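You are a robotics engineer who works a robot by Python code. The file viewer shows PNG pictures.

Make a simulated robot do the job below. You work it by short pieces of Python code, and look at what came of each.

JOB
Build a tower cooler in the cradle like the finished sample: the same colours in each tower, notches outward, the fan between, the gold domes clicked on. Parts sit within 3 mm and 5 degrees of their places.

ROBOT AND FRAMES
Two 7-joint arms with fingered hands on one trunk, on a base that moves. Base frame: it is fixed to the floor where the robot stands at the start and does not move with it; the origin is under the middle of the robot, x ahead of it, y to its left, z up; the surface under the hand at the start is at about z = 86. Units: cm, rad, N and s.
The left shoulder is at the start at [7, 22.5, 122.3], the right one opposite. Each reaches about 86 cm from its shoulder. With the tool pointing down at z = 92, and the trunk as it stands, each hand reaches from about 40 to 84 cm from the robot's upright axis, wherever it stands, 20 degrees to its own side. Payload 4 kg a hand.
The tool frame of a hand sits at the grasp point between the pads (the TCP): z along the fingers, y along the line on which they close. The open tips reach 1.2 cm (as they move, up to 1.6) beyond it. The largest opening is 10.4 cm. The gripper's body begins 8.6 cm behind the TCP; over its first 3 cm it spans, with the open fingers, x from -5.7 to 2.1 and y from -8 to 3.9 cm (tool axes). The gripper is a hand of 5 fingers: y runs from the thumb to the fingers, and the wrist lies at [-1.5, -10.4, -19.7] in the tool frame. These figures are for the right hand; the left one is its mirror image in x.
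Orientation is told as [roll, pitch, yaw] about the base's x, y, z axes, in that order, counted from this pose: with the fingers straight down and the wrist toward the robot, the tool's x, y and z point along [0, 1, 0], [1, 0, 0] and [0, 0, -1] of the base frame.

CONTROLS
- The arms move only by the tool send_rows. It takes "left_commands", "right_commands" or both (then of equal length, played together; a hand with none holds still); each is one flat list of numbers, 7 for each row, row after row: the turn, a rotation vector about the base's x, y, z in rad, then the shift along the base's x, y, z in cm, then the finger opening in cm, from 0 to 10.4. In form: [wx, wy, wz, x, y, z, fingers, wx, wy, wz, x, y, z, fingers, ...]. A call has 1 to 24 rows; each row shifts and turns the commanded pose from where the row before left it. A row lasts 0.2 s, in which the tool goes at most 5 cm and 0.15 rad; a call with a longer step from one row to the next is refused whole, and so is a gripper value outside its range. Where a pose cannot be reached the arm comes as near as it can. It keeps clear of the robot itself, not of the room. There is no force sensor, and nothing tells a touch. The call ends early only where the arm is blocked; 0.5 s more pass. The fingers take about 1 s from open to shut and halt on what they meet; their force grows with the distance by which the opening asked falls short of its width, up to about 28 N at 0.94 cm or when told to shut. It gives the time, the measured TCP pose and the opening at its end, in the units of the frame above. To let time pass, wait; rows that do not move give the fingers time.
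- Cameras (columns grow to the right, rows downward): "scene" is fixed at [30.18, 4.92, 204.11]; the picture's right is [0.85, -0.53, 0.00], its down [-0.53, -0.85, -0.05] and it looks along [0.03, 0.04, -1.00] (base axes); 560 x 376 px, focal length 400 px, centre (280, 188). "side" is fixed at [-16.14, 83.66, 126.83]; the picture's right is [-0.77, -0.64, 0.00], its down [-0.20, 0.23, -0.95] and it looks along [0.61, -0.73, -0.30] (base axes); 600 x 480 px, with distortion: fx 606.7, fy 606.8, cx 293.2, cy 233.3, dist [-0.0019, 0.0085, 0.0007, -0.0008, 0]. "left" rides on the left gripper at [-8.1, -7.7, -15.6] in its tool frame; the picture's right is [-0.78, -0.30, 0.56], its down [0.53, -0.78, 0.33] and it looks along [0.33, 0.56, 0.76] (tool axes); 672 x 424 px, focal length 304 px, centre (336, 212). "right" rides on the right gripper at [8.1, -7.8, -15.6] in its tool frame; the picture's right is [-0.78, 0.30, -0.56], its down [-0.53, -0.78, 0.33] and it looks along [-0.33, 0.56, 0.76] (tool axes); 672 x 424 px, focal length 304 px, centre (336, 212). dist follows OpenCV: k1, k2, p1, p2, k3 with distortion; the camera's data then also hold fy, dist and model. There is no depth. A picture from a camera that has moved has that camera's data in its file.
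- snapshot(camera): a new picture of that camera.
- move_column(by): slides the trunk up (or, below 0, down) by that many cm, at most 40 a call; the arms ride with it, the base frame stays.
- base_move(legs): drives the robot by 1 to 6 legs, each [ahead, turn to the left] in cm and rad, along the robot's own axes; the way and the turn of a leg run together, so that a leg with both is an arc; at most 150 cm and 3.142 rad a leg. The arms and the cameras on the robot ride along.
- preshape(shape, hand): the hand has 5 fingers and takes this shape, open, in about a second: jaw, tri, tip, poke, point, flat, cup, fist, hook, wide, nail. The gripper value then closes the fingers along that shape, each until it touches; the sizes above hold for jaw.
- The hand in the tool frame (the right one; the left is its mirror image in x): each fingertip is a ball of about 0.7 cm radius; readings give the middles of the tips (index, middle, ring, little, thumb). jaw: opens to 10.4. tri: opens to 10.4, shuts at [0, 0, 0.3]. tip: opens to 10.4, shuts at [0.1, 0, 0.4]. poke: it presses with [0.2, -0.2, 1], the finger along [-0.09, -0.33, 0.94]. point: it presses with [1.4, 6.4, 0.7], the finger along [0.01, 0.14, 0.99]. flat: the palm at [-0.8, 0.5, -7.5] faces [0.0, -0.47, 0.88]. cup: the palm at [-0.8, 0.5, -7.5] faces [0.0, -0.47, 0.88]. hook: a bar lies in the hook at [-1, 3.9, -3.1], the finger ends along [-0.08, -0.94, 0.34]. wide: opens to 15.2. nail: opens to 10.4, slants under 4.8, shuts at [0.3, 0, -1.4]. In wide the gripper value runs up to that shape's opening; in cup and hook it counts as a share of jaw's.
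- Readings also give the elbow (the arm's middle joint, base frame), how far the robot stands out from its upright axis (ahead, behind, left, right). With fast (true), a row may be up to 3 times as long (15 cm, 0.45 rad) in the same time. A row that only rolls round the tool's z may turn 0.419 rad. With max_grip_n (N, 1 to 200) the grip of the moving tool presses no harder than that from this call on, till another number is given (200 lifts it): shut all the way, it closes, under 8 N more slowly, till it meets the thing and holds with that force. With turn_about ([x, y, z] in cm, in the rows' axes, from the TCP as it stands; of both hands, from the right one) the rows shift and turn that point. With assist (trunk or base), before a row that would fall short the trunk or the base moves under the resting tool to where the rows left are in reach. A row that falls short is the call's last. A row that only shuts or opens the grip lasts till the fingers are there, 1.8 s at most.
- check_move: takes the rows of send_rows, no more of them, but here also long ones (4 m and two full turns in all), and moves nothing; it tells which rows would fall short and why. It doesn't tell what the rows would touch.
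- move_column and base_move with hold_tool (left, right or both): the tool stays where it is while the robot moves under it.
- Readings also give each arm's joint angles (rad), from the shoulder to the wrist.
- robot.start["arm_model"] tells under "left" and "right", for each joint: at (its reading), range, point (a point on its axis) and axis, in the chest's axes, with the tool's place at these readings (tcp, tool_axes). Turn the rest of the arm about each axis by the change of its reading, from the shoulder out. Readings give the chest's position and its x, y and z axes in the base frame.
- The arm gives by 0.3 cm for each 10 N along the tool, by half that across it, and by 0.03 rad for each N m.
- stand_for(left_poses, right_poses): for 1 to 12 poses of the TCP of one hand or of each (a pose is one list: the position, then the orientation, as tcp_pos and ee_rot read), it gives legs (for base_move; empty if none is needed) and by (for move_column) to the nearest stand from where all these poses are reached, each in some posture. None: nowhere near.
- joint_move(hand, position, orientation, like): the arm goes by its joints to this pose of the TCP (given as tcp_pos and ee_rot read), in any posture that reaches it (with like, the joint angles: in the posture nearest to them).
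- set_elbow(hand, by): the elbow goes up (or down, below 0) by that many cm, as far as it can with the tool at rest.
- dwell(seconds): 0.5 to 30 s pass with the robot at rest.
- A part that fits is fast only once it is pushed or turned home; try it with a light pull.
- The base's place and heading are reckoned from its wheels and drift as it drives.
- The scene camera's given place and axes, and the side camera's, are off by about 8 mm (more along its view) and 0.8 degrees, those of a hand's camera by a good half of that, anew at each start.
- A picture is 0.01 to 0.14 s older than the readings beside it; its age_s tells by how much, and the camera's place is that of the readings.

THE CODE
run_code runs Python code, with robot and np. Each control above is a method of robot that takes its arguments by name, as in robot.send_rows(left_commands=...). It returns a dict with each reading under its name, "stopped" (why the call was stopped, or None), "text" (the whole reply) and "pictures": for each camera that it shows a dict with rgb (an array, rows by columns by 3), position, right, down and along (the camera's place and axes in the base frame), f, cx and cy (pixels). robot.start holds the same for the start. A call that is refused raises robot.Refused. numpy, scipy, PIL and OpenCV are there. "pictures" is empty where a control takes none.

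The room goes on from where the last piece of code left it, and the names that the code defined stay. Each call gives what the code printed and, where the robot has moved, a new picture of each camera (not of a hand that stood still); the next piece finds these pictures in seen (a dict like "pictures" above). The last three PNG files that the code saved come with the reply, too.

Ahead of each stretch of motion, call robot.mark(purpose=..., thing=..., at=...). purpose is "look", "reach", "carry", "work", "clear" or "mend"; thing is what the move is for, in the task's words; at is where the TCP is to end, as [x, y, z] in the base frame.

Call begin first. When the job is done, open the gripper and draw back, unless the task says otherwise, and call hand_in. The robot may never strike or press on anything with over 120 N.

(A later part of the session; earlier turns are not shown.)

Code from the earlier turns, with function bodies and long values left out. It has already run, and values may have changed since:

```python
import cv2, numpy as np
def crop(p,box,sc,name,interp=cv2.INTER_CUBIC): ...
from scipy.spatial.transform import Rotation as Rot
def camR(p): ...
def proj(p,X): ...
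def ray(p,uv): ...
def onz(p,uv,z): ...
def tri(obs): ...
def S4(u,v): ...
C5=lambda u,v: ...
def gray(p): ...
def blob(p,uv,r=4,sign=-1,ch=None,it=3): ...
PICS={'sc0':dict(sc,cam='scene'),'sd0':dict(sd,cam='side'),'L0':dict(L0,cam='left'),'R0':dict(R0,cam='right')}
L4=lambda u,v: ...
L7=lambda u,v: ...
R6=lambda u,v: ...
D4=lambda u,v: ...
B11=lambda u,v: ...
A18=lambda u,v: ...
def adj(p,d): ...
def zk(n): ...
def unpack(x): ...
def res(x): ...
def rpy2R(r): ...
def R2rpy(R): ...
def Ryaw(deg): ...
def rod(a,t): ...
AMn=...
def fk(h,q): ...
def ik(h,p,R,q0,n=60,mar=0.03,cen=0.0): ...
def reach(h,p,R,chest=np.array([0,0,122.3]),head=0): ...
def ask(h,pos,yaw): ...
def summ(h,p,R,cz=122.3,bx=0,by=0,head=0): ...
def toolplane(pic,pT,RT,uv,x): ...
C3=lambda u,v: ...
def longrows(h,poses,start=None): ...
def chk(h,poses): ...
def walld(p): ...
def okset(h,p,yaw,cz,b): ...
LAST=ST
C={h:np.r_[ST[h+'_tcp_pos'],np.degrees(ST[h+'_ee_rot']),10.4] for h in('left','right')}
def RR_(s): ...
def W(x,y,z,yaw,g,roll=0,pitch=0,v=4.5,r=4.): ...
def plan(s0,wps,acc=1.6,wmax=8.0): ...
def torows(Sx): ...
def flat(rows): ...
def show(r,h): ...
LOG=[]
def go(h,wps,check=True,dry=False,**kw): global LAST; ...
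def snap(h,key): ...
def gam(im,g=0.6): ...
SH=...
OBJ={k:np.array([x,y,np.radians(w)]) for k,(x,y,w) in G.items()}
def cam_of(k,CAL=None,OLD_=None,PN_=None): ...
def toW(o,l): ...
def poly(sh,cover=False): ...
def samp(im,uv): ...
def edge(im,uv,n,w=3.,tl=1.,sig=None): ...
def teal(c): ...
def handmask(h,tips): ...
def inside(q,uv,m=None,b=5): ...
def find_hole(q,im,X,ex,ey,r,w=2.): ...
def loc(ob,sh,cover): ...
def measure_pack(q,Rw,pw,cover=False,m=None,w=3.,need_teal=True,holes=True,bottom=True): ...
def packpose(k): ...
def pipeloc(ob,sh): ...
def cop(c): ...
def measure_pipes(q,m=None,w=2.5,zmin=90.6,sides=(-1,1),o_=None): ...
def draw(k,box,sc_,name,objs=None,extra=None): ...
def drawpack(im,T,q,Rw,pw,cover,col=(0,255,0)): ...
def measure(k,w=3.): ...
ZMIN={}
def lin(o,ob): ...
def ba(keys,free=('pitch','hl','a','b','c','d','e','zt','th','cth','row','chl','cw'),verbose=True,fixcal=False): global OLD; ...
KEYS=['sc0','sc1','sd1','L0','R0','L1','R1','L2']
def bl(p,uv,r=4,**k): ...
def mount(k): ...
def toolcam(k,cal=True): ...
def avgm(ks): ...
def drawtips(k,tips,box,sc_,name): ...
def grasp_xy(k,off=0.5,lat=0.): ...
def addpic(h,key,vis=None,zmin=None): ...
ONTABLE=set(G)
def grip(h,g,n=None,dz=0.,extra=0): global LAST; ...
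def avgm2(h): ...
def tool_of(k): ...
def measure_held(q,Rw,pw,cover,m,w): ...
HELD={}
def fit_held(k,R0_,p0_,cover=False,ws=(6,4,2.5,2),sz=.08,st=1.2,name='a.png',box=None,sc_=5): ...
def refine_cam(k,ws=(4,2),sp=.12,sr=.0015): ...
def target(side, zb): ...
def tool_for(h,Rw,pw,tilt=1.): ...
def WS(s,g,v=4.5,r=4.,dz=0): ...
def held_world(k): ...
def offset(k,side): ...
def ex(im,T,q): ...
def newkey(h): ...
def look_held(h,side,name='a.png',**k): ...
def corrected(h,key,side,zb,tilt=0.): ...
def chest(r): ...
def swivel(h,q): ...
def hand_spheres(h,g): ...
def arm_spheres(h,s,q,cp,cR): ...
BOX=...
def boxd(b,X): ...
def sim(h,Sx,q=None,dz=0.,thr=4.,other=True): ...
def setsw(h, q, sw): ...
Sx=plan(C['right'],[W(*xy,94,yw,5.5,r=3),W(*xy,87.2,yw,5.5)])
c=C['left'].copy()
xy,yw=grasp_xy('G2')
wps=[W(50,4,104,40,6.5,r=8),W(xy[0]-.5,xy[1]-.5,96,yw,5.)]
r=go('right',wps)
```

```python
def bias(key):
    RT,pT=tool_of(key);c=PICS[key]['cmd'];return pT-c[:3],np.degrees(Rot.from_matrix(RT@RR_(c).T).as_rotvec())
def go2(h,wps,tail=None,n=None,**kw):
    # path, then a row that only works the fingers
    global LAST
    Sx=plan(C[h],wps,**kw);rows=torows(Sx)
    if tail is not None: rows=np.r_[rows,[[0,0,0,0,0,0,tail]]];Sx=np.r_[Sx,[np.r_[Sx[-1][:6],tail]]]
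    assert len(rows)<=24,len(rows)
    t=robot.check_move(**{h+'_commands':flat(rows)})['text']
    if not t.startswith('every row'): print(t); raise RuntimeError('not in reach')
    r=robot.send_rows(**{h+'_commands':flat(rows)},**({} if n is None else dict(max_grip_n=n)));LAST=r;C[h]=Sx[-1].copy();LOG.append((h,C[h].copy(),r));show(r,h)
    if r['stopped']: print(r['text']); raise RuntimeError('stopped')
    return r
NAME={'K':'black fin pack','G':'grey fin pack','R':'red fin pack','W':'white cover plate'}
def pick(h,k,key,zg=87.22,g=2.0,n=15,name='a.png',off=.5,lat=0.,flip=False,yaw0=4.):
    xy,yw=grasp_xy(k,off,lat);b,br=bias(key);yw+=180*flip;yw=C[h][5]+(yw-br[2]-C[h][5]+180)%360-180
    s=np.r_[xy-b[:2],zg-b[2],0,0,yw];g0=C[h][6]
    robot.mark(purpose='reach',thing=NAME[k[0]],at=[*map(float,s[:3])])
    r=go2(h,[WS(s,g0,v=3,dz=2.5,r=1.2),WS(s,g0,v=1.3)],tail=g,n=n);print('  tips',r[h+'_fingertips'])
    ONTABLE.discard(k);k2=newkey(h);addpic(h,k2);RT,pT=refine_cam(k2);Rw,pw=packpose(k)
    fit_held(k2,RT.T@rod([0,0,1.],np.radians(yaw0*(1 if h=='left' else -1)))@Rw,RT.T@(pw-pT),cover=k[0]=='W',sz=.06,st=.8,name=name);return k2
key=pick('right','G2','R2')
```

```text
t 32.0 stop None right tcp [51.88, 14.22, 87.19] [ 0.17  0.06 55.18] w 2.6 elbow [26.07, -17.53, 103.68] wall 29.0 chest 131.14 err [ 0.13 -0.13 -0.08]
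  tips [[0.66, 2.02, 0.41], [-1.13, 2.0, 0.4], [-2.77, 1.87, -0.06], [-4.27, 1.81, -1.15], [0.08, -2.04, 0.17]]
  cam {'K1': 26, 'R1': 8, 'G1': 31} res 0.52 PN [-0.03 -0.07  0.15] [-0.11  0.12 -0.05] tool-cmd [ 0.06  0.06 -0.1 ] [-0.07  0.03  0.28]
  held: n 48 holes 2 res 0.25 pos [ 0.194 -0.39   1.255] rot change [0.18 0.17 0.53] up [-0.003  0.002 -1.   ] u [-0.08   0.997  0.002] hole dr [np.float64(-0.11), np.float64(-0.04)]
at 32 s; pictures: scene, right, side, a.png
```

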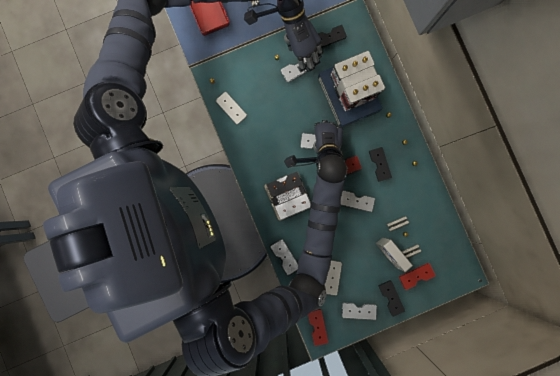

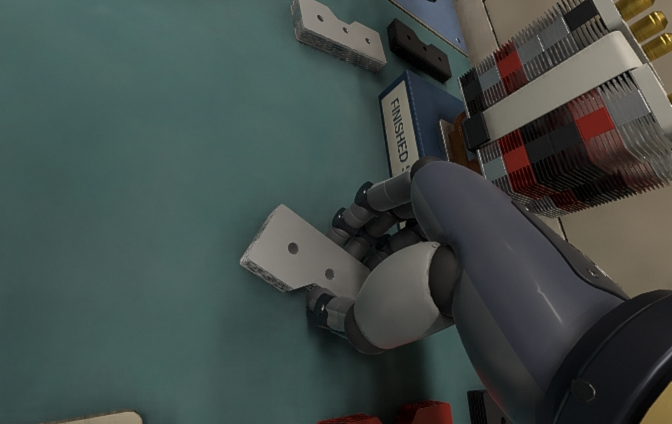

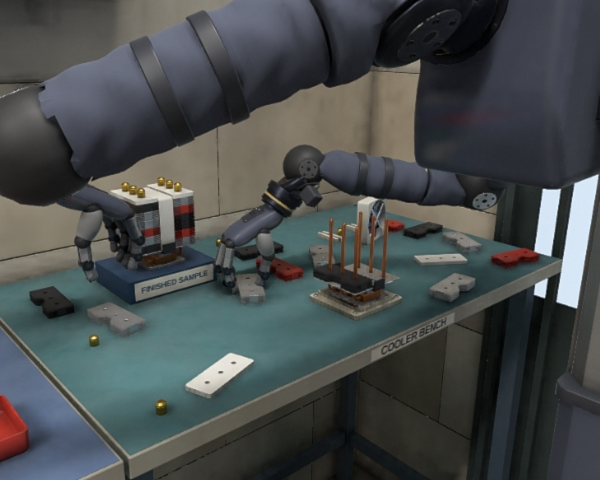

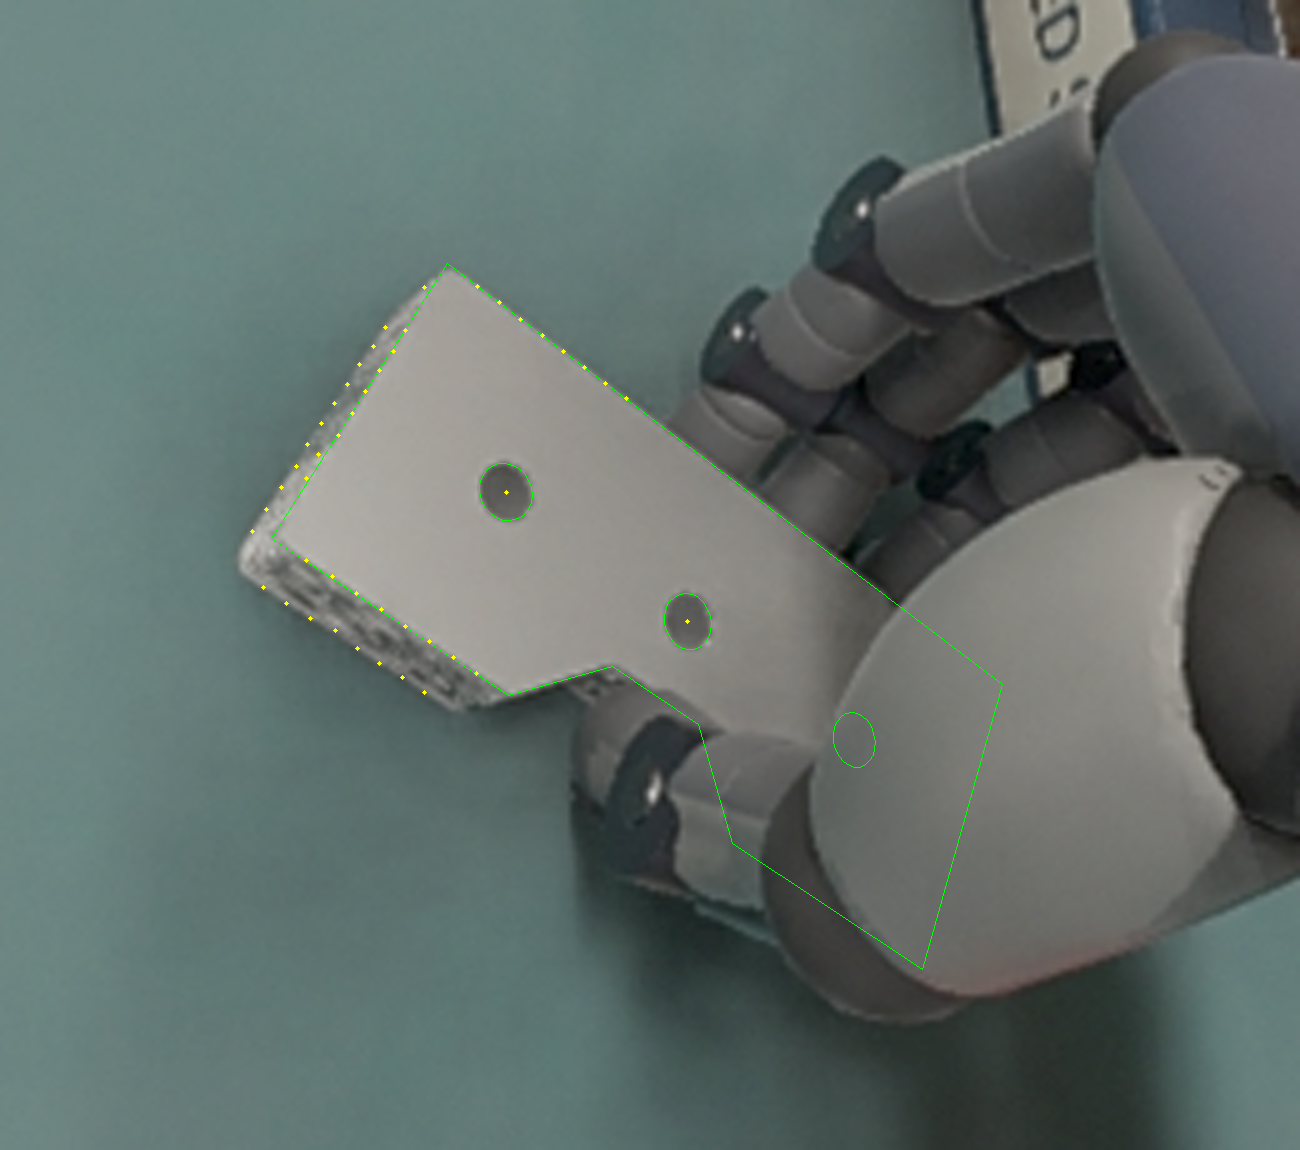

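```python
BIAS={'left':np.array([-.22,.14,.08]),'right':np.array([.05,.1,-.08])}
def held_clear(h,Sx):
    Rh,ph,cv=HELD[h];th=SH['cth' if cv else 'th'];L_=np.array([(u,v,0) for u in(-2,0,2) for v in(-4.8,-2.4,0,2.4,4.8)]);out={}
    for i,(a,b) in enumerate(zip(Sx,Sx[1:])):
        for t in(.33,.66,1):
            s=a+(b-a)*t;X=s[:3]+BIAS[h]+(ph+L_@Rh.T)@RR_(s).T
            for k,b_ in BOX.items():
                d=boxd(b_,X).min()
                if k!='table' and d<min(3,out.get(k,(9,))[0]): out[k]=(round(float(d),1),i+1)
    print('  load clearance',out)
def carry(h,side,via,thing,zb=100.8,dry=False,final=None,yawc=None):
    Rt,pt=target(side,zb);s=tool_for(h,Rt,pt,tilt=0);s[:3]-=BIAS[h];g=C[h][6]
    ref=via[-1][0][5];s[5]=ref+(s[5]-ref+180)%360-180
    wps=list(via)+[WS(s,g,dz=2.2,r=1.6,v=4),WS(s,g,v=.7)]
    for w in wps:w[0][6]=g
    Sx=plan(C[h],wps);sim(h,Sx);held_clear(h,Sx)
    if dry:return
    robot.mark(purpose='carry',thing=thing,at=[float(s[0]),float(s[1]),final or 95.])
    return go(h,wps)
c=C['right']
via=[W(c[0]-.5,c[1]-.5,95,c[5],2,v=3.5,r=4),W(47,10,104.5,66,2,r=5)]
carry('right',-1,via,'grey fin pack, right tower layer 1')
addpic('right','R3');KEYS.append('R3');ZMIN['R3']=90.6
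for w in(4,2): measure('R3',w);ba(KEYS,verbose=w==2)
refine_cam('R3');fit_held('R3',*HELD['right'],name='b.png');offset('R3',-1)
draw('R3',(0,0,472,424),3,'a.png',objs=list(ONTABLE)+['P'])
```

```text
sim right 12 rows ikerr 0.000 sw 49 elbow [ 20. -31. 108.] near limits [] {'table/hand': (0.6, 1), 'sample/hand': (3.6, 1), 'sample/palm': (3.2, 1), 'ped/hand': (1.7, 1), 'cooler/cam': (3.0, 1), 'cooler/fore': (2.8, 1), 'cooler/hand': (0.8, 12)}
  load clearance {'cooler': (0.6, 12)}
 t 34.8 stop None right tcp [35.4, 2.54, 102.11] [ 0.06 -0.06 85.03] w 2.64 elbow [20.71, -31.41, 107.97] wall 14.5 chest 131.14 err [ 0.24  0.16 -0.02]
{'sc0': (230, 0.32), 'sc1': (174, 0.3), 'sd1': (276, 0.36), 'L0': (174, 0.57), 'R0': (55, 0.35), 'L1': (145, 0.43), 'R1': (69, 0.33), 'L2': (175, 0.38), 'L3': (97, 0.45), 'L5': (151, 0.41), 'L6': (156, 0.53), 'R2': (129, 0.3), 'R3': (111, 0.32)}
scene [ 0.002  0.433 -0.123] [0.829 0.341 0.134] sd [0.115 0.156 0.09 ] [0.32  0.247 0.224]
side [ 0.195  0.341 -0.421] [-0.306 -0.03   0.287] sd [0.045 0.096 0.04 ] [0.191 0.187 0.166]
left [-0.204  0.116  0.175] [-0.047 -0.031  0.177] sd [0.058 0.05  0.063] [0.107 0.075 0.142]
right [-0.092  0.389 -0.088] [-0.051 -0.191  0.035] sd [0.075 0.068 0.068] [0.11  0.079 0.143]
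old [ 0.076  0.184 -0.005] {'pitch': 2.802, 'hl': 4.811, 'a': 2.013, 'b': 2.011, 'c': 1.026, 'd': 0.666, 'e': 1.661, 'zt': 85.936, 'th': 1.325, 'cth': 0.536, 'row': 3.4, 'ztip': 100.0, 'zpl': 90.0, 'chl': 4.826, 'cw': 2.015, 'hr': 0.34, 'pr': 0.3} sd zt 0.18
{'G1': (58.49, 36.13, -92.18), 'G2': (51.45, 14.16, 55.07), 'G3': (51.77, -6.69, -135.68), 'G4': (25.16, -9.07, -0.97), 'G5': (34.98, -33.75, -125.83), 'K1': (71.59, 39.12, -101.24), 'K2': (39.42, 22.02, -59.01), 'K3': (63.5, -1.22, -15.49), 'K4': (44.93, -35.75, -8.62), 'P': (35.55, 5.44, 80.44), 'R1': (53.88, 3.68, -102.44), 'R2': (54.69, -34.47, 82.33), 'R3': (22.37, -31.15, -20.81), 'W1': (35.29, 36.63, 9.6), 'W2': (33.65, -21.67, -41.82)}
{'L2': [-0.02, 0.01, 0.06, 0.0, -0.03, -0.02], 'L3': [-0.05, -0.01, -0.02, -0.03, 0.02, 0.05], 'L5': [0.05, -0.09, -0.03, 0.05, -0.03, -0.03], 'L6': [0.02, 0.02, -0.0, -0.03, 0.01, -0.0], 'R2': [0.03, 0.01, -0.1, 0.05, 0.01, -0.1], 'R3': [-0.01, -0.07, 0.07, -0.02, 0.0, 0.03]}
  cam {'G3': 10, 'W1': 23, 'G4': 21, 'R1': 13, 'P': 32, 'K3': 13} res 0.31 PN [-0.01 -0.09  0.08] [-0.03 -0.    0.03] tool-cmd [ 0.09  0.14 -0.08] [-0.07 -0.12 -0.07]
  held: n 52 holes 2 res 0.21 pos [ 0.139 -0.414  1.176] rot change [ 0.24 -0.24 -0.91] up [ 0.001  0.006 -1.   ] u [-0.065  0.998  0.006] hole dr [np.float64(-0.03), np.float64(0.02)]
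  need shift [-0.091 -0.035] turn [ 0.43  0.15 -0.78] bottom z 100.88
at 35 s; pictures: scene, right, side, b.png, a.png
```

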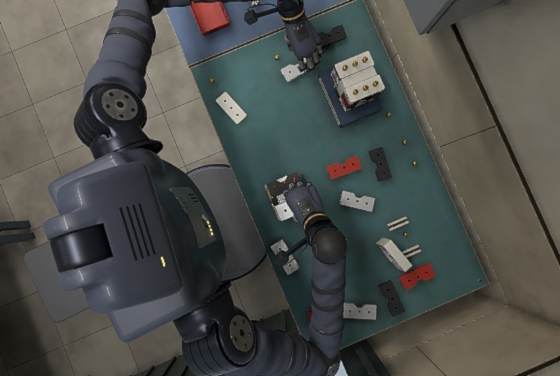

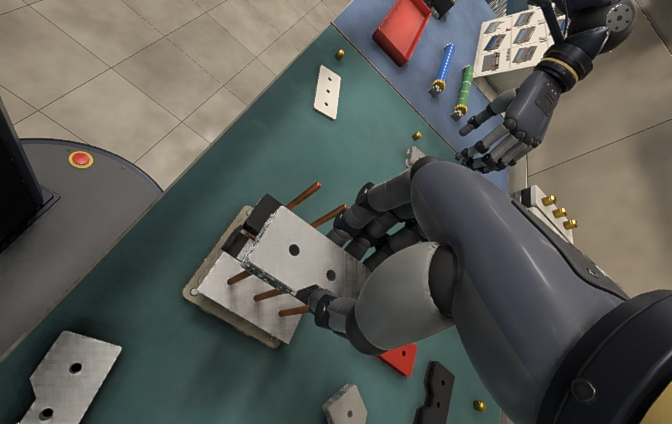

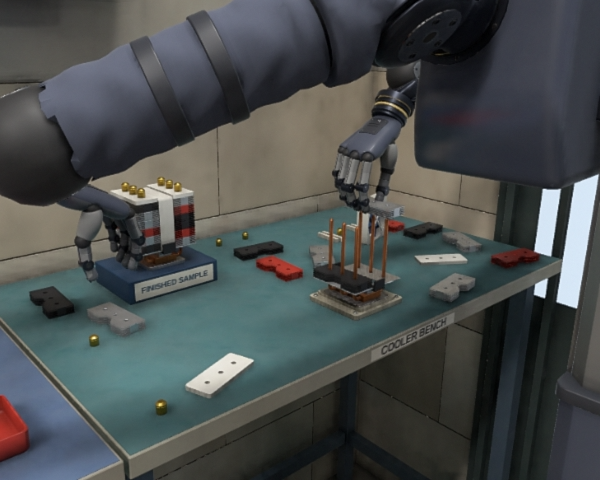

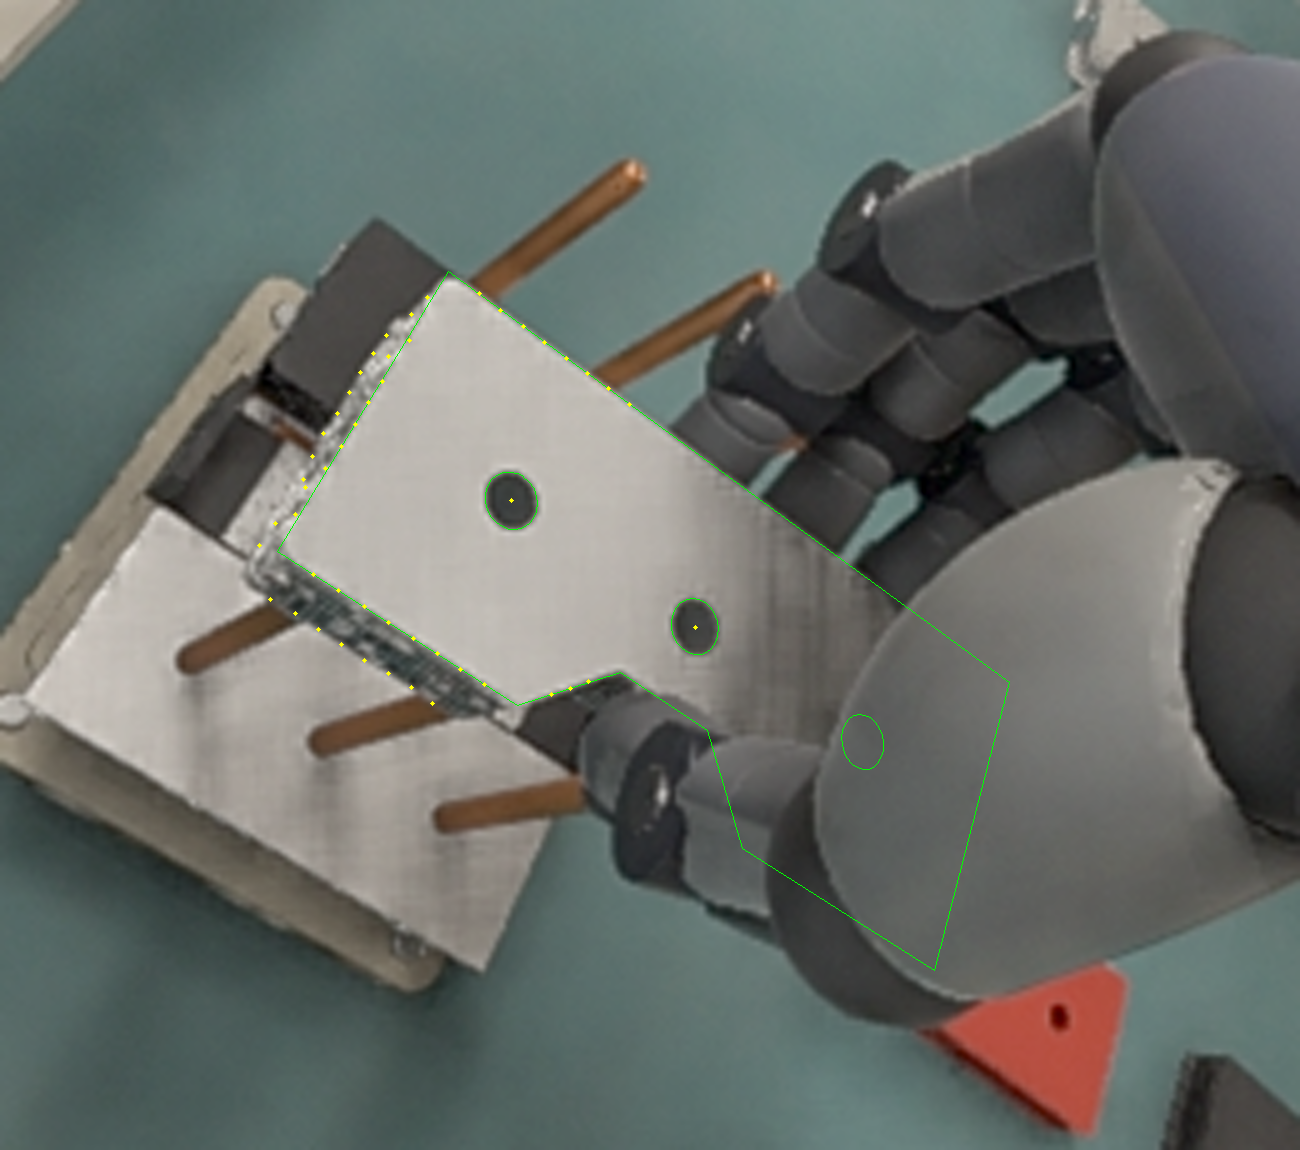

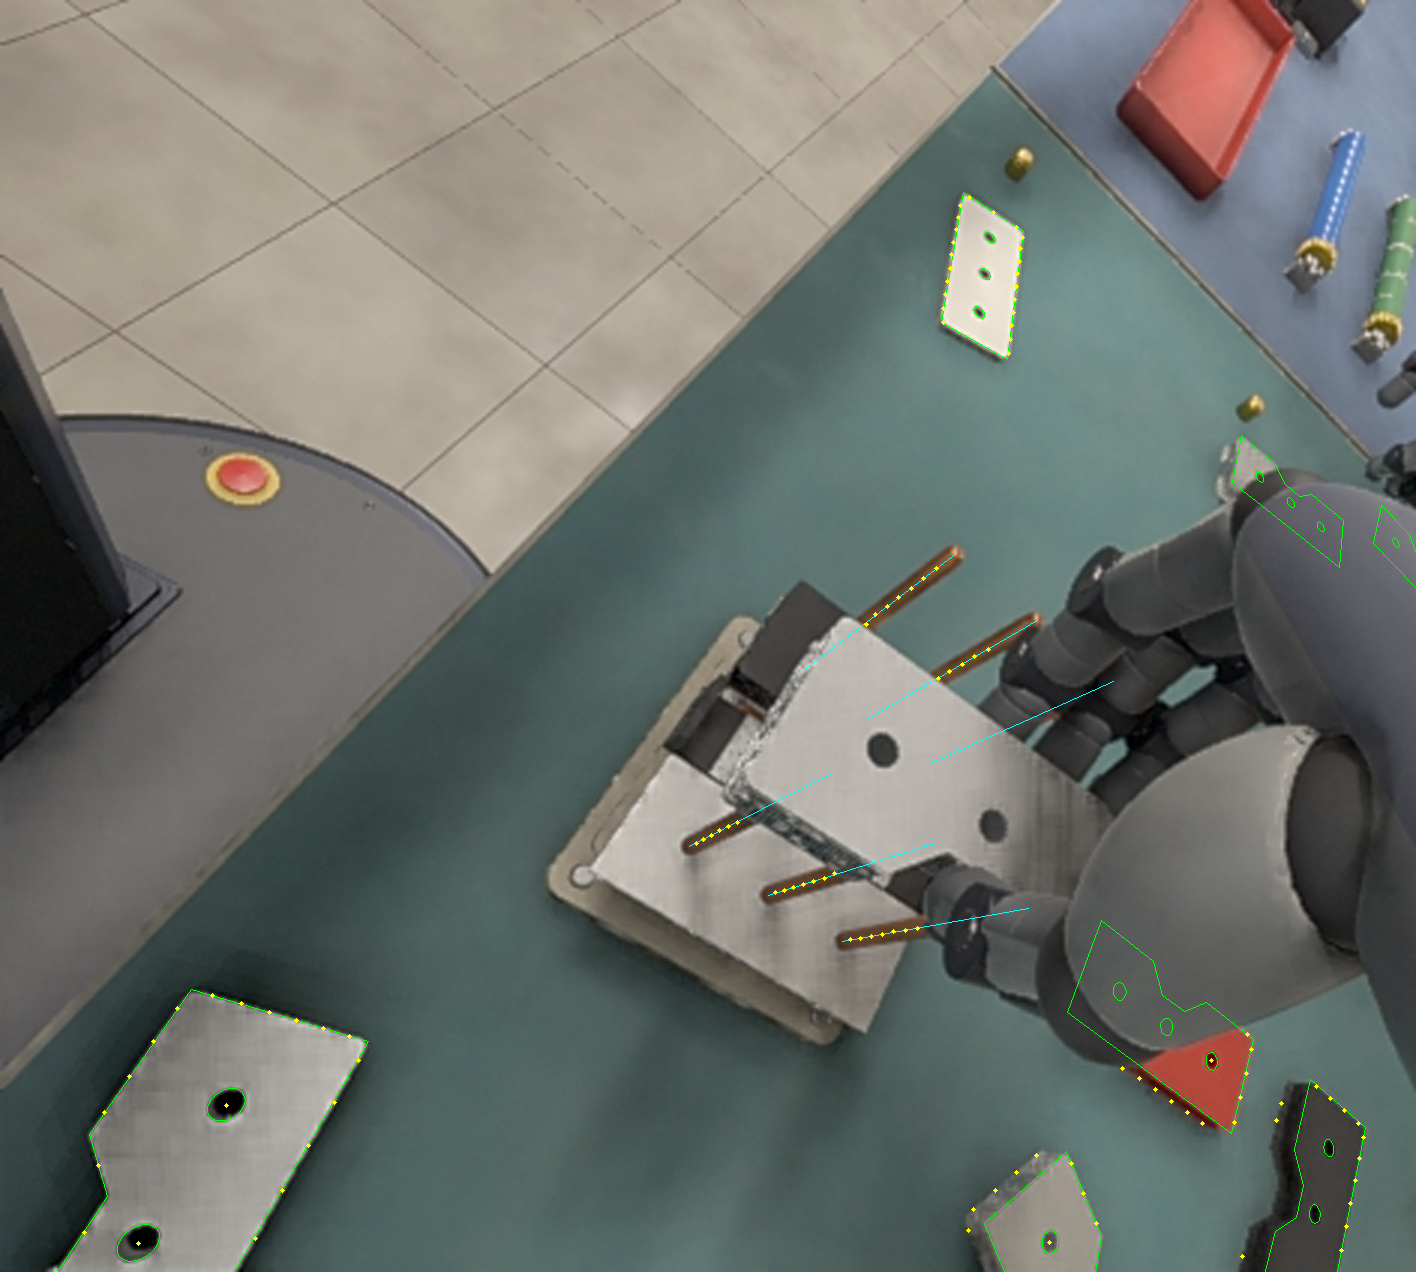

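```python
def engage(h,side,key,name='a.png',zb=99.35):
    Rw,pw=held_world(key);s=corrected(h,key,side,zb);g=C[h][6];old=HELD[h]
    go(h,[WS(s,g,v=.6,dz=100.3-zb,r=.25),WS(s,g,v=.5)],acc=.6)
    k2,(d,e)=look_held(h,side,name=name,ws=(4,2),sz=.2,st=3);z=held_world(k2)[1][2]
    ok=z<zb+.3 and np.degrees(np.linalg.norm(e[:2]))<4 and np.linalg.norm(d[:2])<.2
    print('  engaged',ok);return k2,ok
def slide(h,side,key,zb,gopen=3.7,thing='',v=1.3):
    Rw,pw=held_world(key);s=C[h].copy();s[2]+=zb-pw[2];g=C[h][6]
    go2(h,[WS(s,g,v=v)],acc=.7)
    robot.mark(purpose='clear',thing=thing,at=[float(s[0]),float(s[1]),103.]);grip(h,gopen)
def sidecrop(name='b.png',box=(295,170,415,320),sc_=7): crop(gam(robot.snapshot(camera='side')['pictures']['side']['rgb'],.75),box,sc_,name)
key,ok=engage('right',-1,'R3')
if ok: slide('right',-1,key,92.5,thing='grey fin pack, right tower layer 1')
sidecrop()
```

```text
t 36.0 stop None right tcp [35.14, 2.38, 100.57] [ 0.   -0.06 84.34] w 2.66 elbow [19.55, -31.47, 107.75] wall 14.3 chest 131.14 err [ 0.07  0.04 -0.03]
  cam {'G3': 10, 'W1': 23, 'G4': 19, 'R1': 13, 'G1': 5, 'P': 19, 'K3': 13} res 0.48 PN [-0.04 -0.07  0.06] [ 0.   -0.04  0.05] tool-cmd [ 0.02  0.1  -0.12] [-0.04 -0.15  0.18]
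  held: n 50 holes 2 res 0.25 pos [ 0.137 -0.42   1.157] rot change [0.09 0.02 0.11] up [ 0.001  0.008 -1.   ] u [-0.067  0.998  0.008] hole dr [np.float64(-0.06), np.float64(-0.03)]
  need shift [0.063 0.053] turn [ 0.49  0.16 -0.14] bottom z 99.32
  engaged True
 t 37.6 stop None right tcp [35.16, 2.31, 93.87] [ 0.    0.06 84.34] w 2.66 elbow [16.31, -31.89, 106.72] wall 13.3 chest 131.14 err [ 0.09 -0.03  0.09]
 t 39.0 stop None right tcp [35.25, 2.23, 93.95] [ 0.   -0.06 84.34] w 3.63 elbow [16.23, -31.73, 106.7] wall 13.5 chest 131.14 err [ 0.18 -0.11  0.17]
  tips [[0.58, 2.53, 0.45], [-1.1, 2.5, 0.42], [-2.66, 2.66, 0.0], [-4.28, 2.84, -1.17], [0.05, -2.64, 0.28]]
at 39 s; pictures: scene, right, side, a.png, b.png
```

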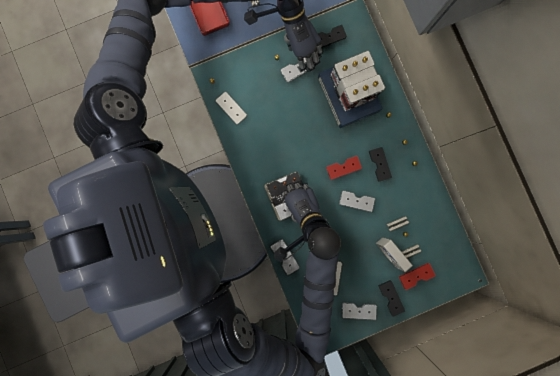

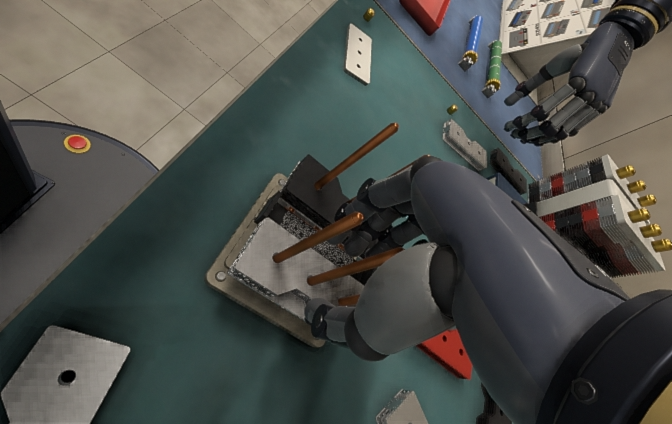

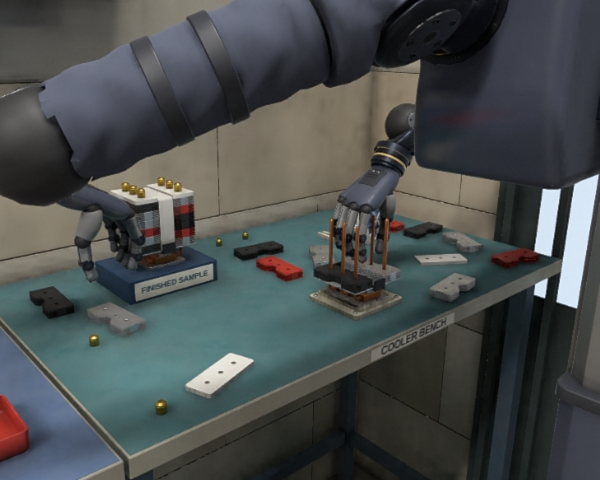

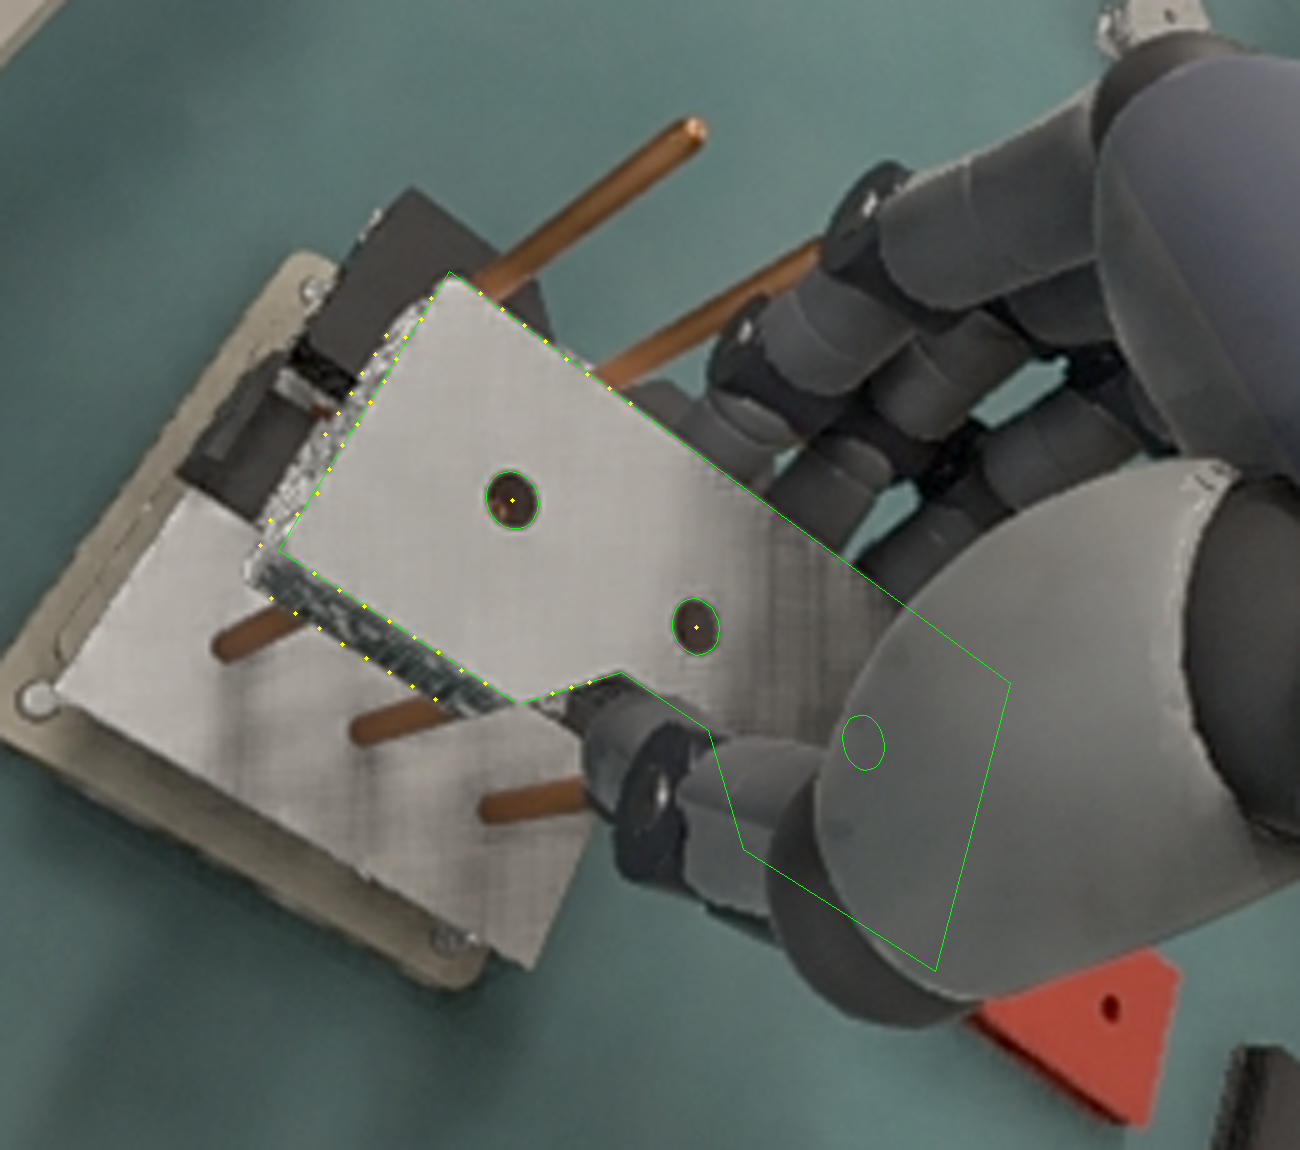

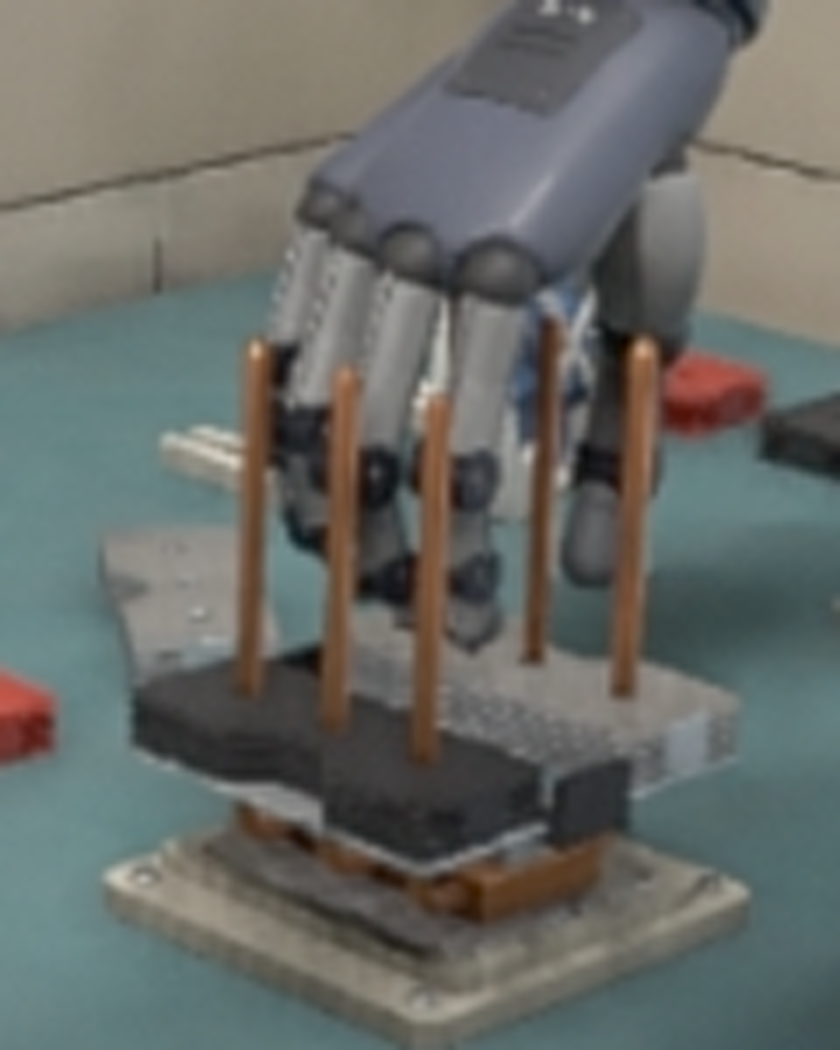

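```python
qR0,qR1,qsd,qsc=cam_of('R0'),cam_of('R1'),cam_of('sd1'),cam_of('sc0')
R3_=lambda u,v:np.array([u/3,100+v/3])
F=[tri([(qsc,S4(803,955)),(qR0,R6(310,613)),(qsd,C5(388,160))]),tri([(qsc,S4(888,1065)),(qR0,R6(912,775)),(qsd,C5(478,119))]),tri([(qR0,R6(857,955)),(qsd,C5(533,125)),(qR1,R3_(820,915))]),tri([(qR0,R6(220,815)),(qsd,C5(445,170)),(qR1,R3_(590,900))])]
for f in F:print(f)
for uv in[(845,420),(865,435),(898,458),(917,472),(645,683)]: print('rail2',onz(qR0,R6(*uv),86.6))
for uv in[(485,150),(567,212),(240,405),(330,468)]: print('rail1',onz(qR0,R6(*uv),86.6))
Fc=np.array([f[0] for f in F]);fc=Fc.mean(0);dl=(Fc[0]+Fc[3]-Fc[1]-Fc[2])/2;print(fc,np.linalg.norm(dl),np.degrees(np.arctan2(dl[1],dl[0])),np.linalg.norm(Fc[0]+Fc[1]-Fc[2]-Fc[3])/2)
BOX['fan']=((fc[0],fc[1],90.5),(1.27,4.65,4.65),np.degrees(np.arctan2(dl[1],dl[0]))-90)
c=C['right'].copy();xy,yw=grasp_xy('R2')
wps=[WS(c,3.7,dz=9.5,v=3,r=1.8),W(52,-28,103,yw,4.3,r=6),W(xy[0],xy[1]-.3,97.5,yw,4.3)]
q=sim('right',plan(c,wps));sim('right',plan(wps[-1][0],[W(*xy,87.2,yw,4.3)]),q=q)
```

```text
(array([ 52.377, -19.55 ,  95.031]), [array([0. , 0.8]), array([-1.2, -1.2]), array([-0.4,  0.1])])
(array([ 53.448, -28.68 ,  94.944]), [array([ 0.4, -0.3]), array([-0.5, -0. ]), array([0.6, 0.1])])
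(array([ 50.933, -29.012,  95.043]), [array([-0.1, -0.2]), array([ 0.2, -0. ]), array([-0.1, -0.4])])
(array([ 49.777, -20.095,  94.962]), [array([-0.1,  0.1]), array([ 0.2, -0. ]), array([-0. , -0.5])])
rail2 [ 60.053 -27.132  86.6  ]
rail2 [ 59.963 -27.659  86.6  ]
rail2 [ 59.844 -28.521  86.6  ]
rail2 [ 59.762 -29.029  86.6  ]
rail2 [ 54.055 -25.962  86.6  ]
rail1 [ 61.582 -18.209  86.6  ]
rail1 [ 61.24  -20.155  86.6  ]
rail1 [ 55.574 -17.219  86.6  ]
rail1 [ 55.234 -19.079  86.6  ]
[ 51.634 -24.334  94.995] 9.09195685636297 97.03205976542131 2.5948671711627718
  sim right 16 rows ikerr 0.000 sw 54 elbow [ 25. -36. 117.] near limits [] {'cooler/hand': (-3.3, 1), 'cooler/palm': (0.0, 1), 'plates/hand': (3.0, 1), 'rwall/elbow': (1.5, 10), 'rwall/fore': (2.9, 16), 'fan/hand': (2.6, 16), 'rwall/wrist': (2.6, 16)}
  sim right 5 rows ikerr 0.000 sw 55 elbow [ 27. -33. 114.] near limits [] {'fan/hand': (0.7, 5), 'rwall/wrist': (2.6, 1), 'rwall/fore': (2.9, 1), 'fan/palm': (0.8, 5), 'table/hand': (0.1, 5)}
at 39 s; pictures: none, as the robot has not moved
```

```python
for via in [(50,-10),(53,-14)]:
    wps=[WS(c,3.7,dz=9.5,v=3,r=1.8),W(*via,102,yw,4.3,r=9),W(xy[0]+.2,xy[1]-.3,97.8,yw,4.3)]
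    q=sim('right',plan(c,wps),thr=6)
# the window frame beside the wall
qL5=cam_of('L5')
crop(gam(PICS['L5']['rgb']),(150,0,450,150),4,'a.png');crop(gam(PICS['sd1']['rgb']),(460,150,600,400),5,'b.png');crop(gam(seen['scene']['rgb']),(280,310,420,376),8,'c.png')
```

```text
sim right 17 rows ikerr 0.000 sw 54 elbow [ 25. -36. 117.] near limits [] {'cooler/hand': (-3.3, 1), 'cooler/palm': (0.0, 1), 'plates/hand': (3.0, 1), 'rwall/elbow': (4.0, 14), 'fan/hand': (2.1, 16), 'rwall/fore': (2.9, 17), 'rwall/wrist': (2.7, 17), 'rwall/cam': (5.8, 17)}
  sim right 17 rows ikerr 0.000 sw 54 elbow [ 25. -36. 117.] near limits [] {'cooler/hand': (-3.3, 1), 'cooler/palm': (0.0, 1), 'plates/hand': (3.0, 1), 'rwall/elbow': (4.5, 15), 'fan/hand': (2.2, 16), 'rwall/fore': (2.9, 17), 'rwall/wrist': (2.7, 17), 'rwall/cam': (5.8, 17)}
at 39 s; pictures: a.png, b.png, c.png
```

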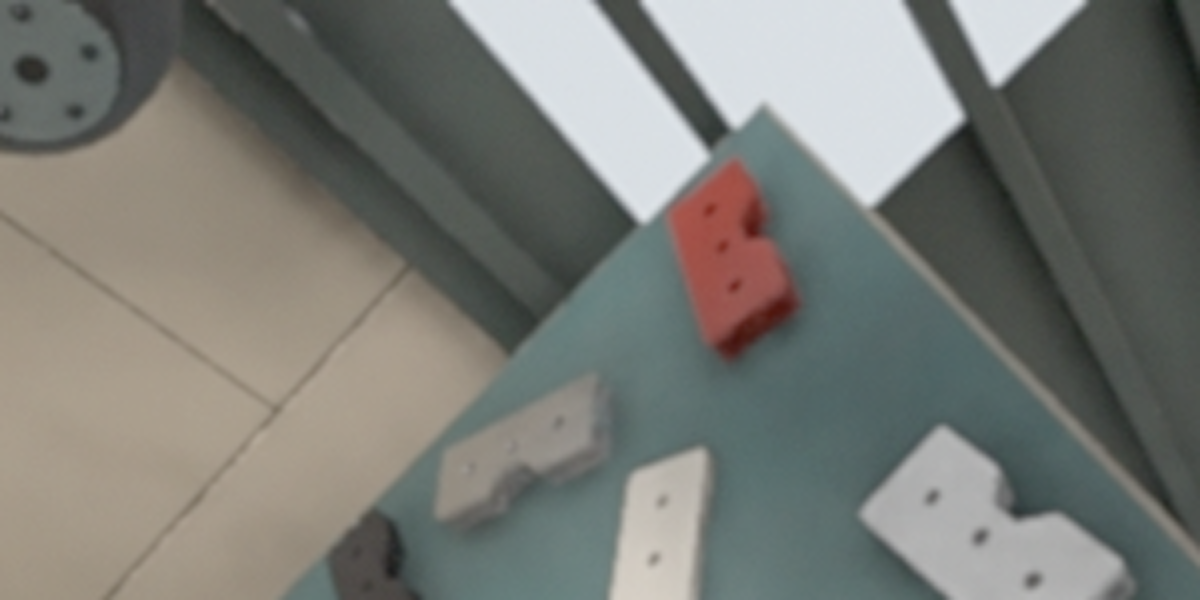

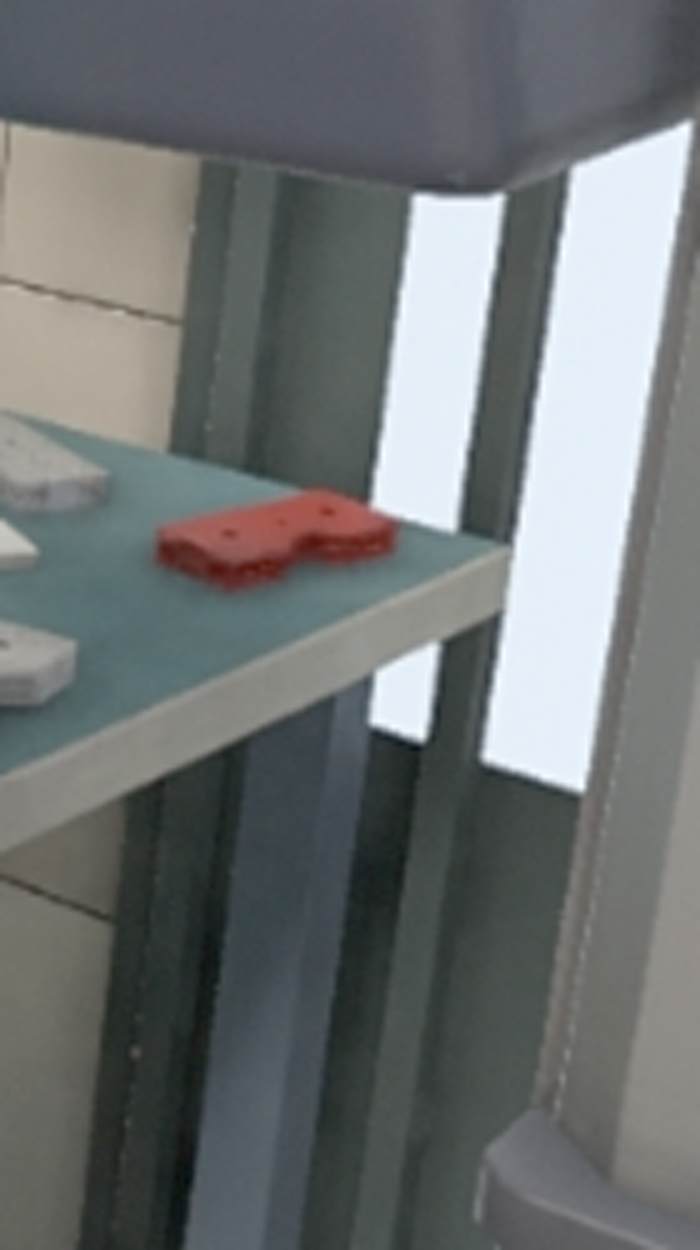

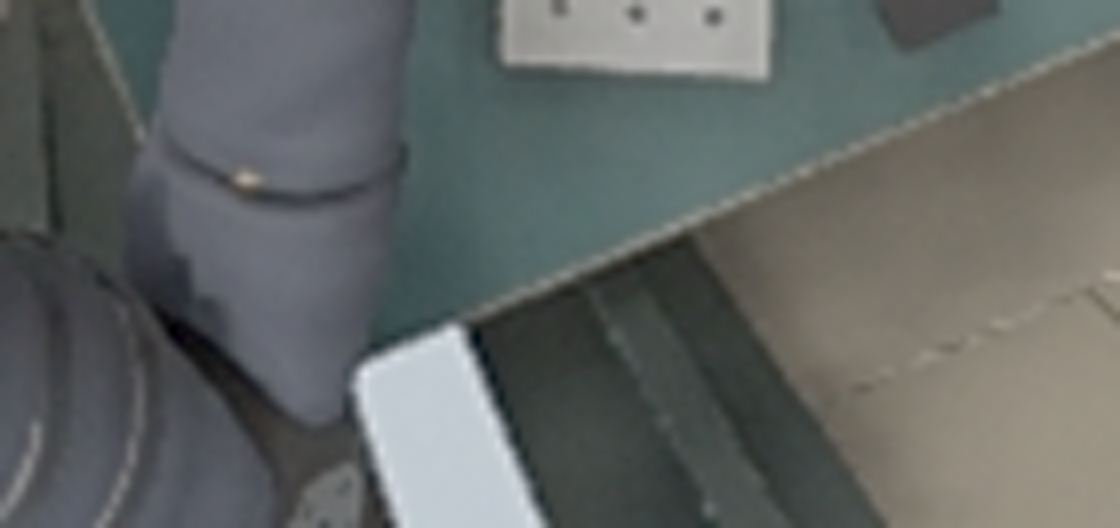

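```python
def hover(h,k,wps,key=None,doba=True,name='a.png',at=None):
    xy,yw=grasp_xy(k) if k in OBJ else (at,0)
    robot.mark(purpose='reach',thing=NAME[k[0]],at=[*map(float,xy),87.2]);r=go(h,wps)
    key=newkey(h);addpic(h,key)
    if doba:
        KEYS.append(key)
        for w in(4,2): measure(key,w);ba(KEYS,verbose=False)
    refine_cam(key)
    if name: draw(key,(200,0,672,424) if h=='left' else(0,0,472,424),3,name,objs=list(ONTABLE)+['P'])
    return key
kR=hover('right','R2',wps)
c=C['left'];xy,yw=grasp_xy('G1');sim('left',plan(c,[W(*xy,87.2,yw,4.8)]))
```

```text
t 42.7 stop None right tcp [54.73, -34.26, 97.73] [ 0.17 -0.17 82.33] w 4.26 elbow [25.18, -35.93, 116.76] wall 10.7 chest 131.11 err [-0.23  0.02 -0.07]
  cam {'R2': 26, 'G3': 21, 'W2': 31, 'G5': 8, 'R1': 23, 'K4': 42, 'K3': 19} res 0.32 PN [-0.01 -0.02 -0.03] [-0.04 -0.    0.01] tool-cmd [-0.23 -0.05 -0.1 ] [ 0.21  0.14 -0.03]
  sim left 5 rows ikerr 0.001 sw 78 elbow [ 32.  57. 115.] near limits [] {'sample/hand': (2.3, 5), 'sample/palm': (2.7, 5), 'ped/hand': (0.3, 5), 'table/hand': (0.1, 5), 'ped/palm': (3.6, 5)}
at 43 s; pictures: scene, right, side, a.png
```

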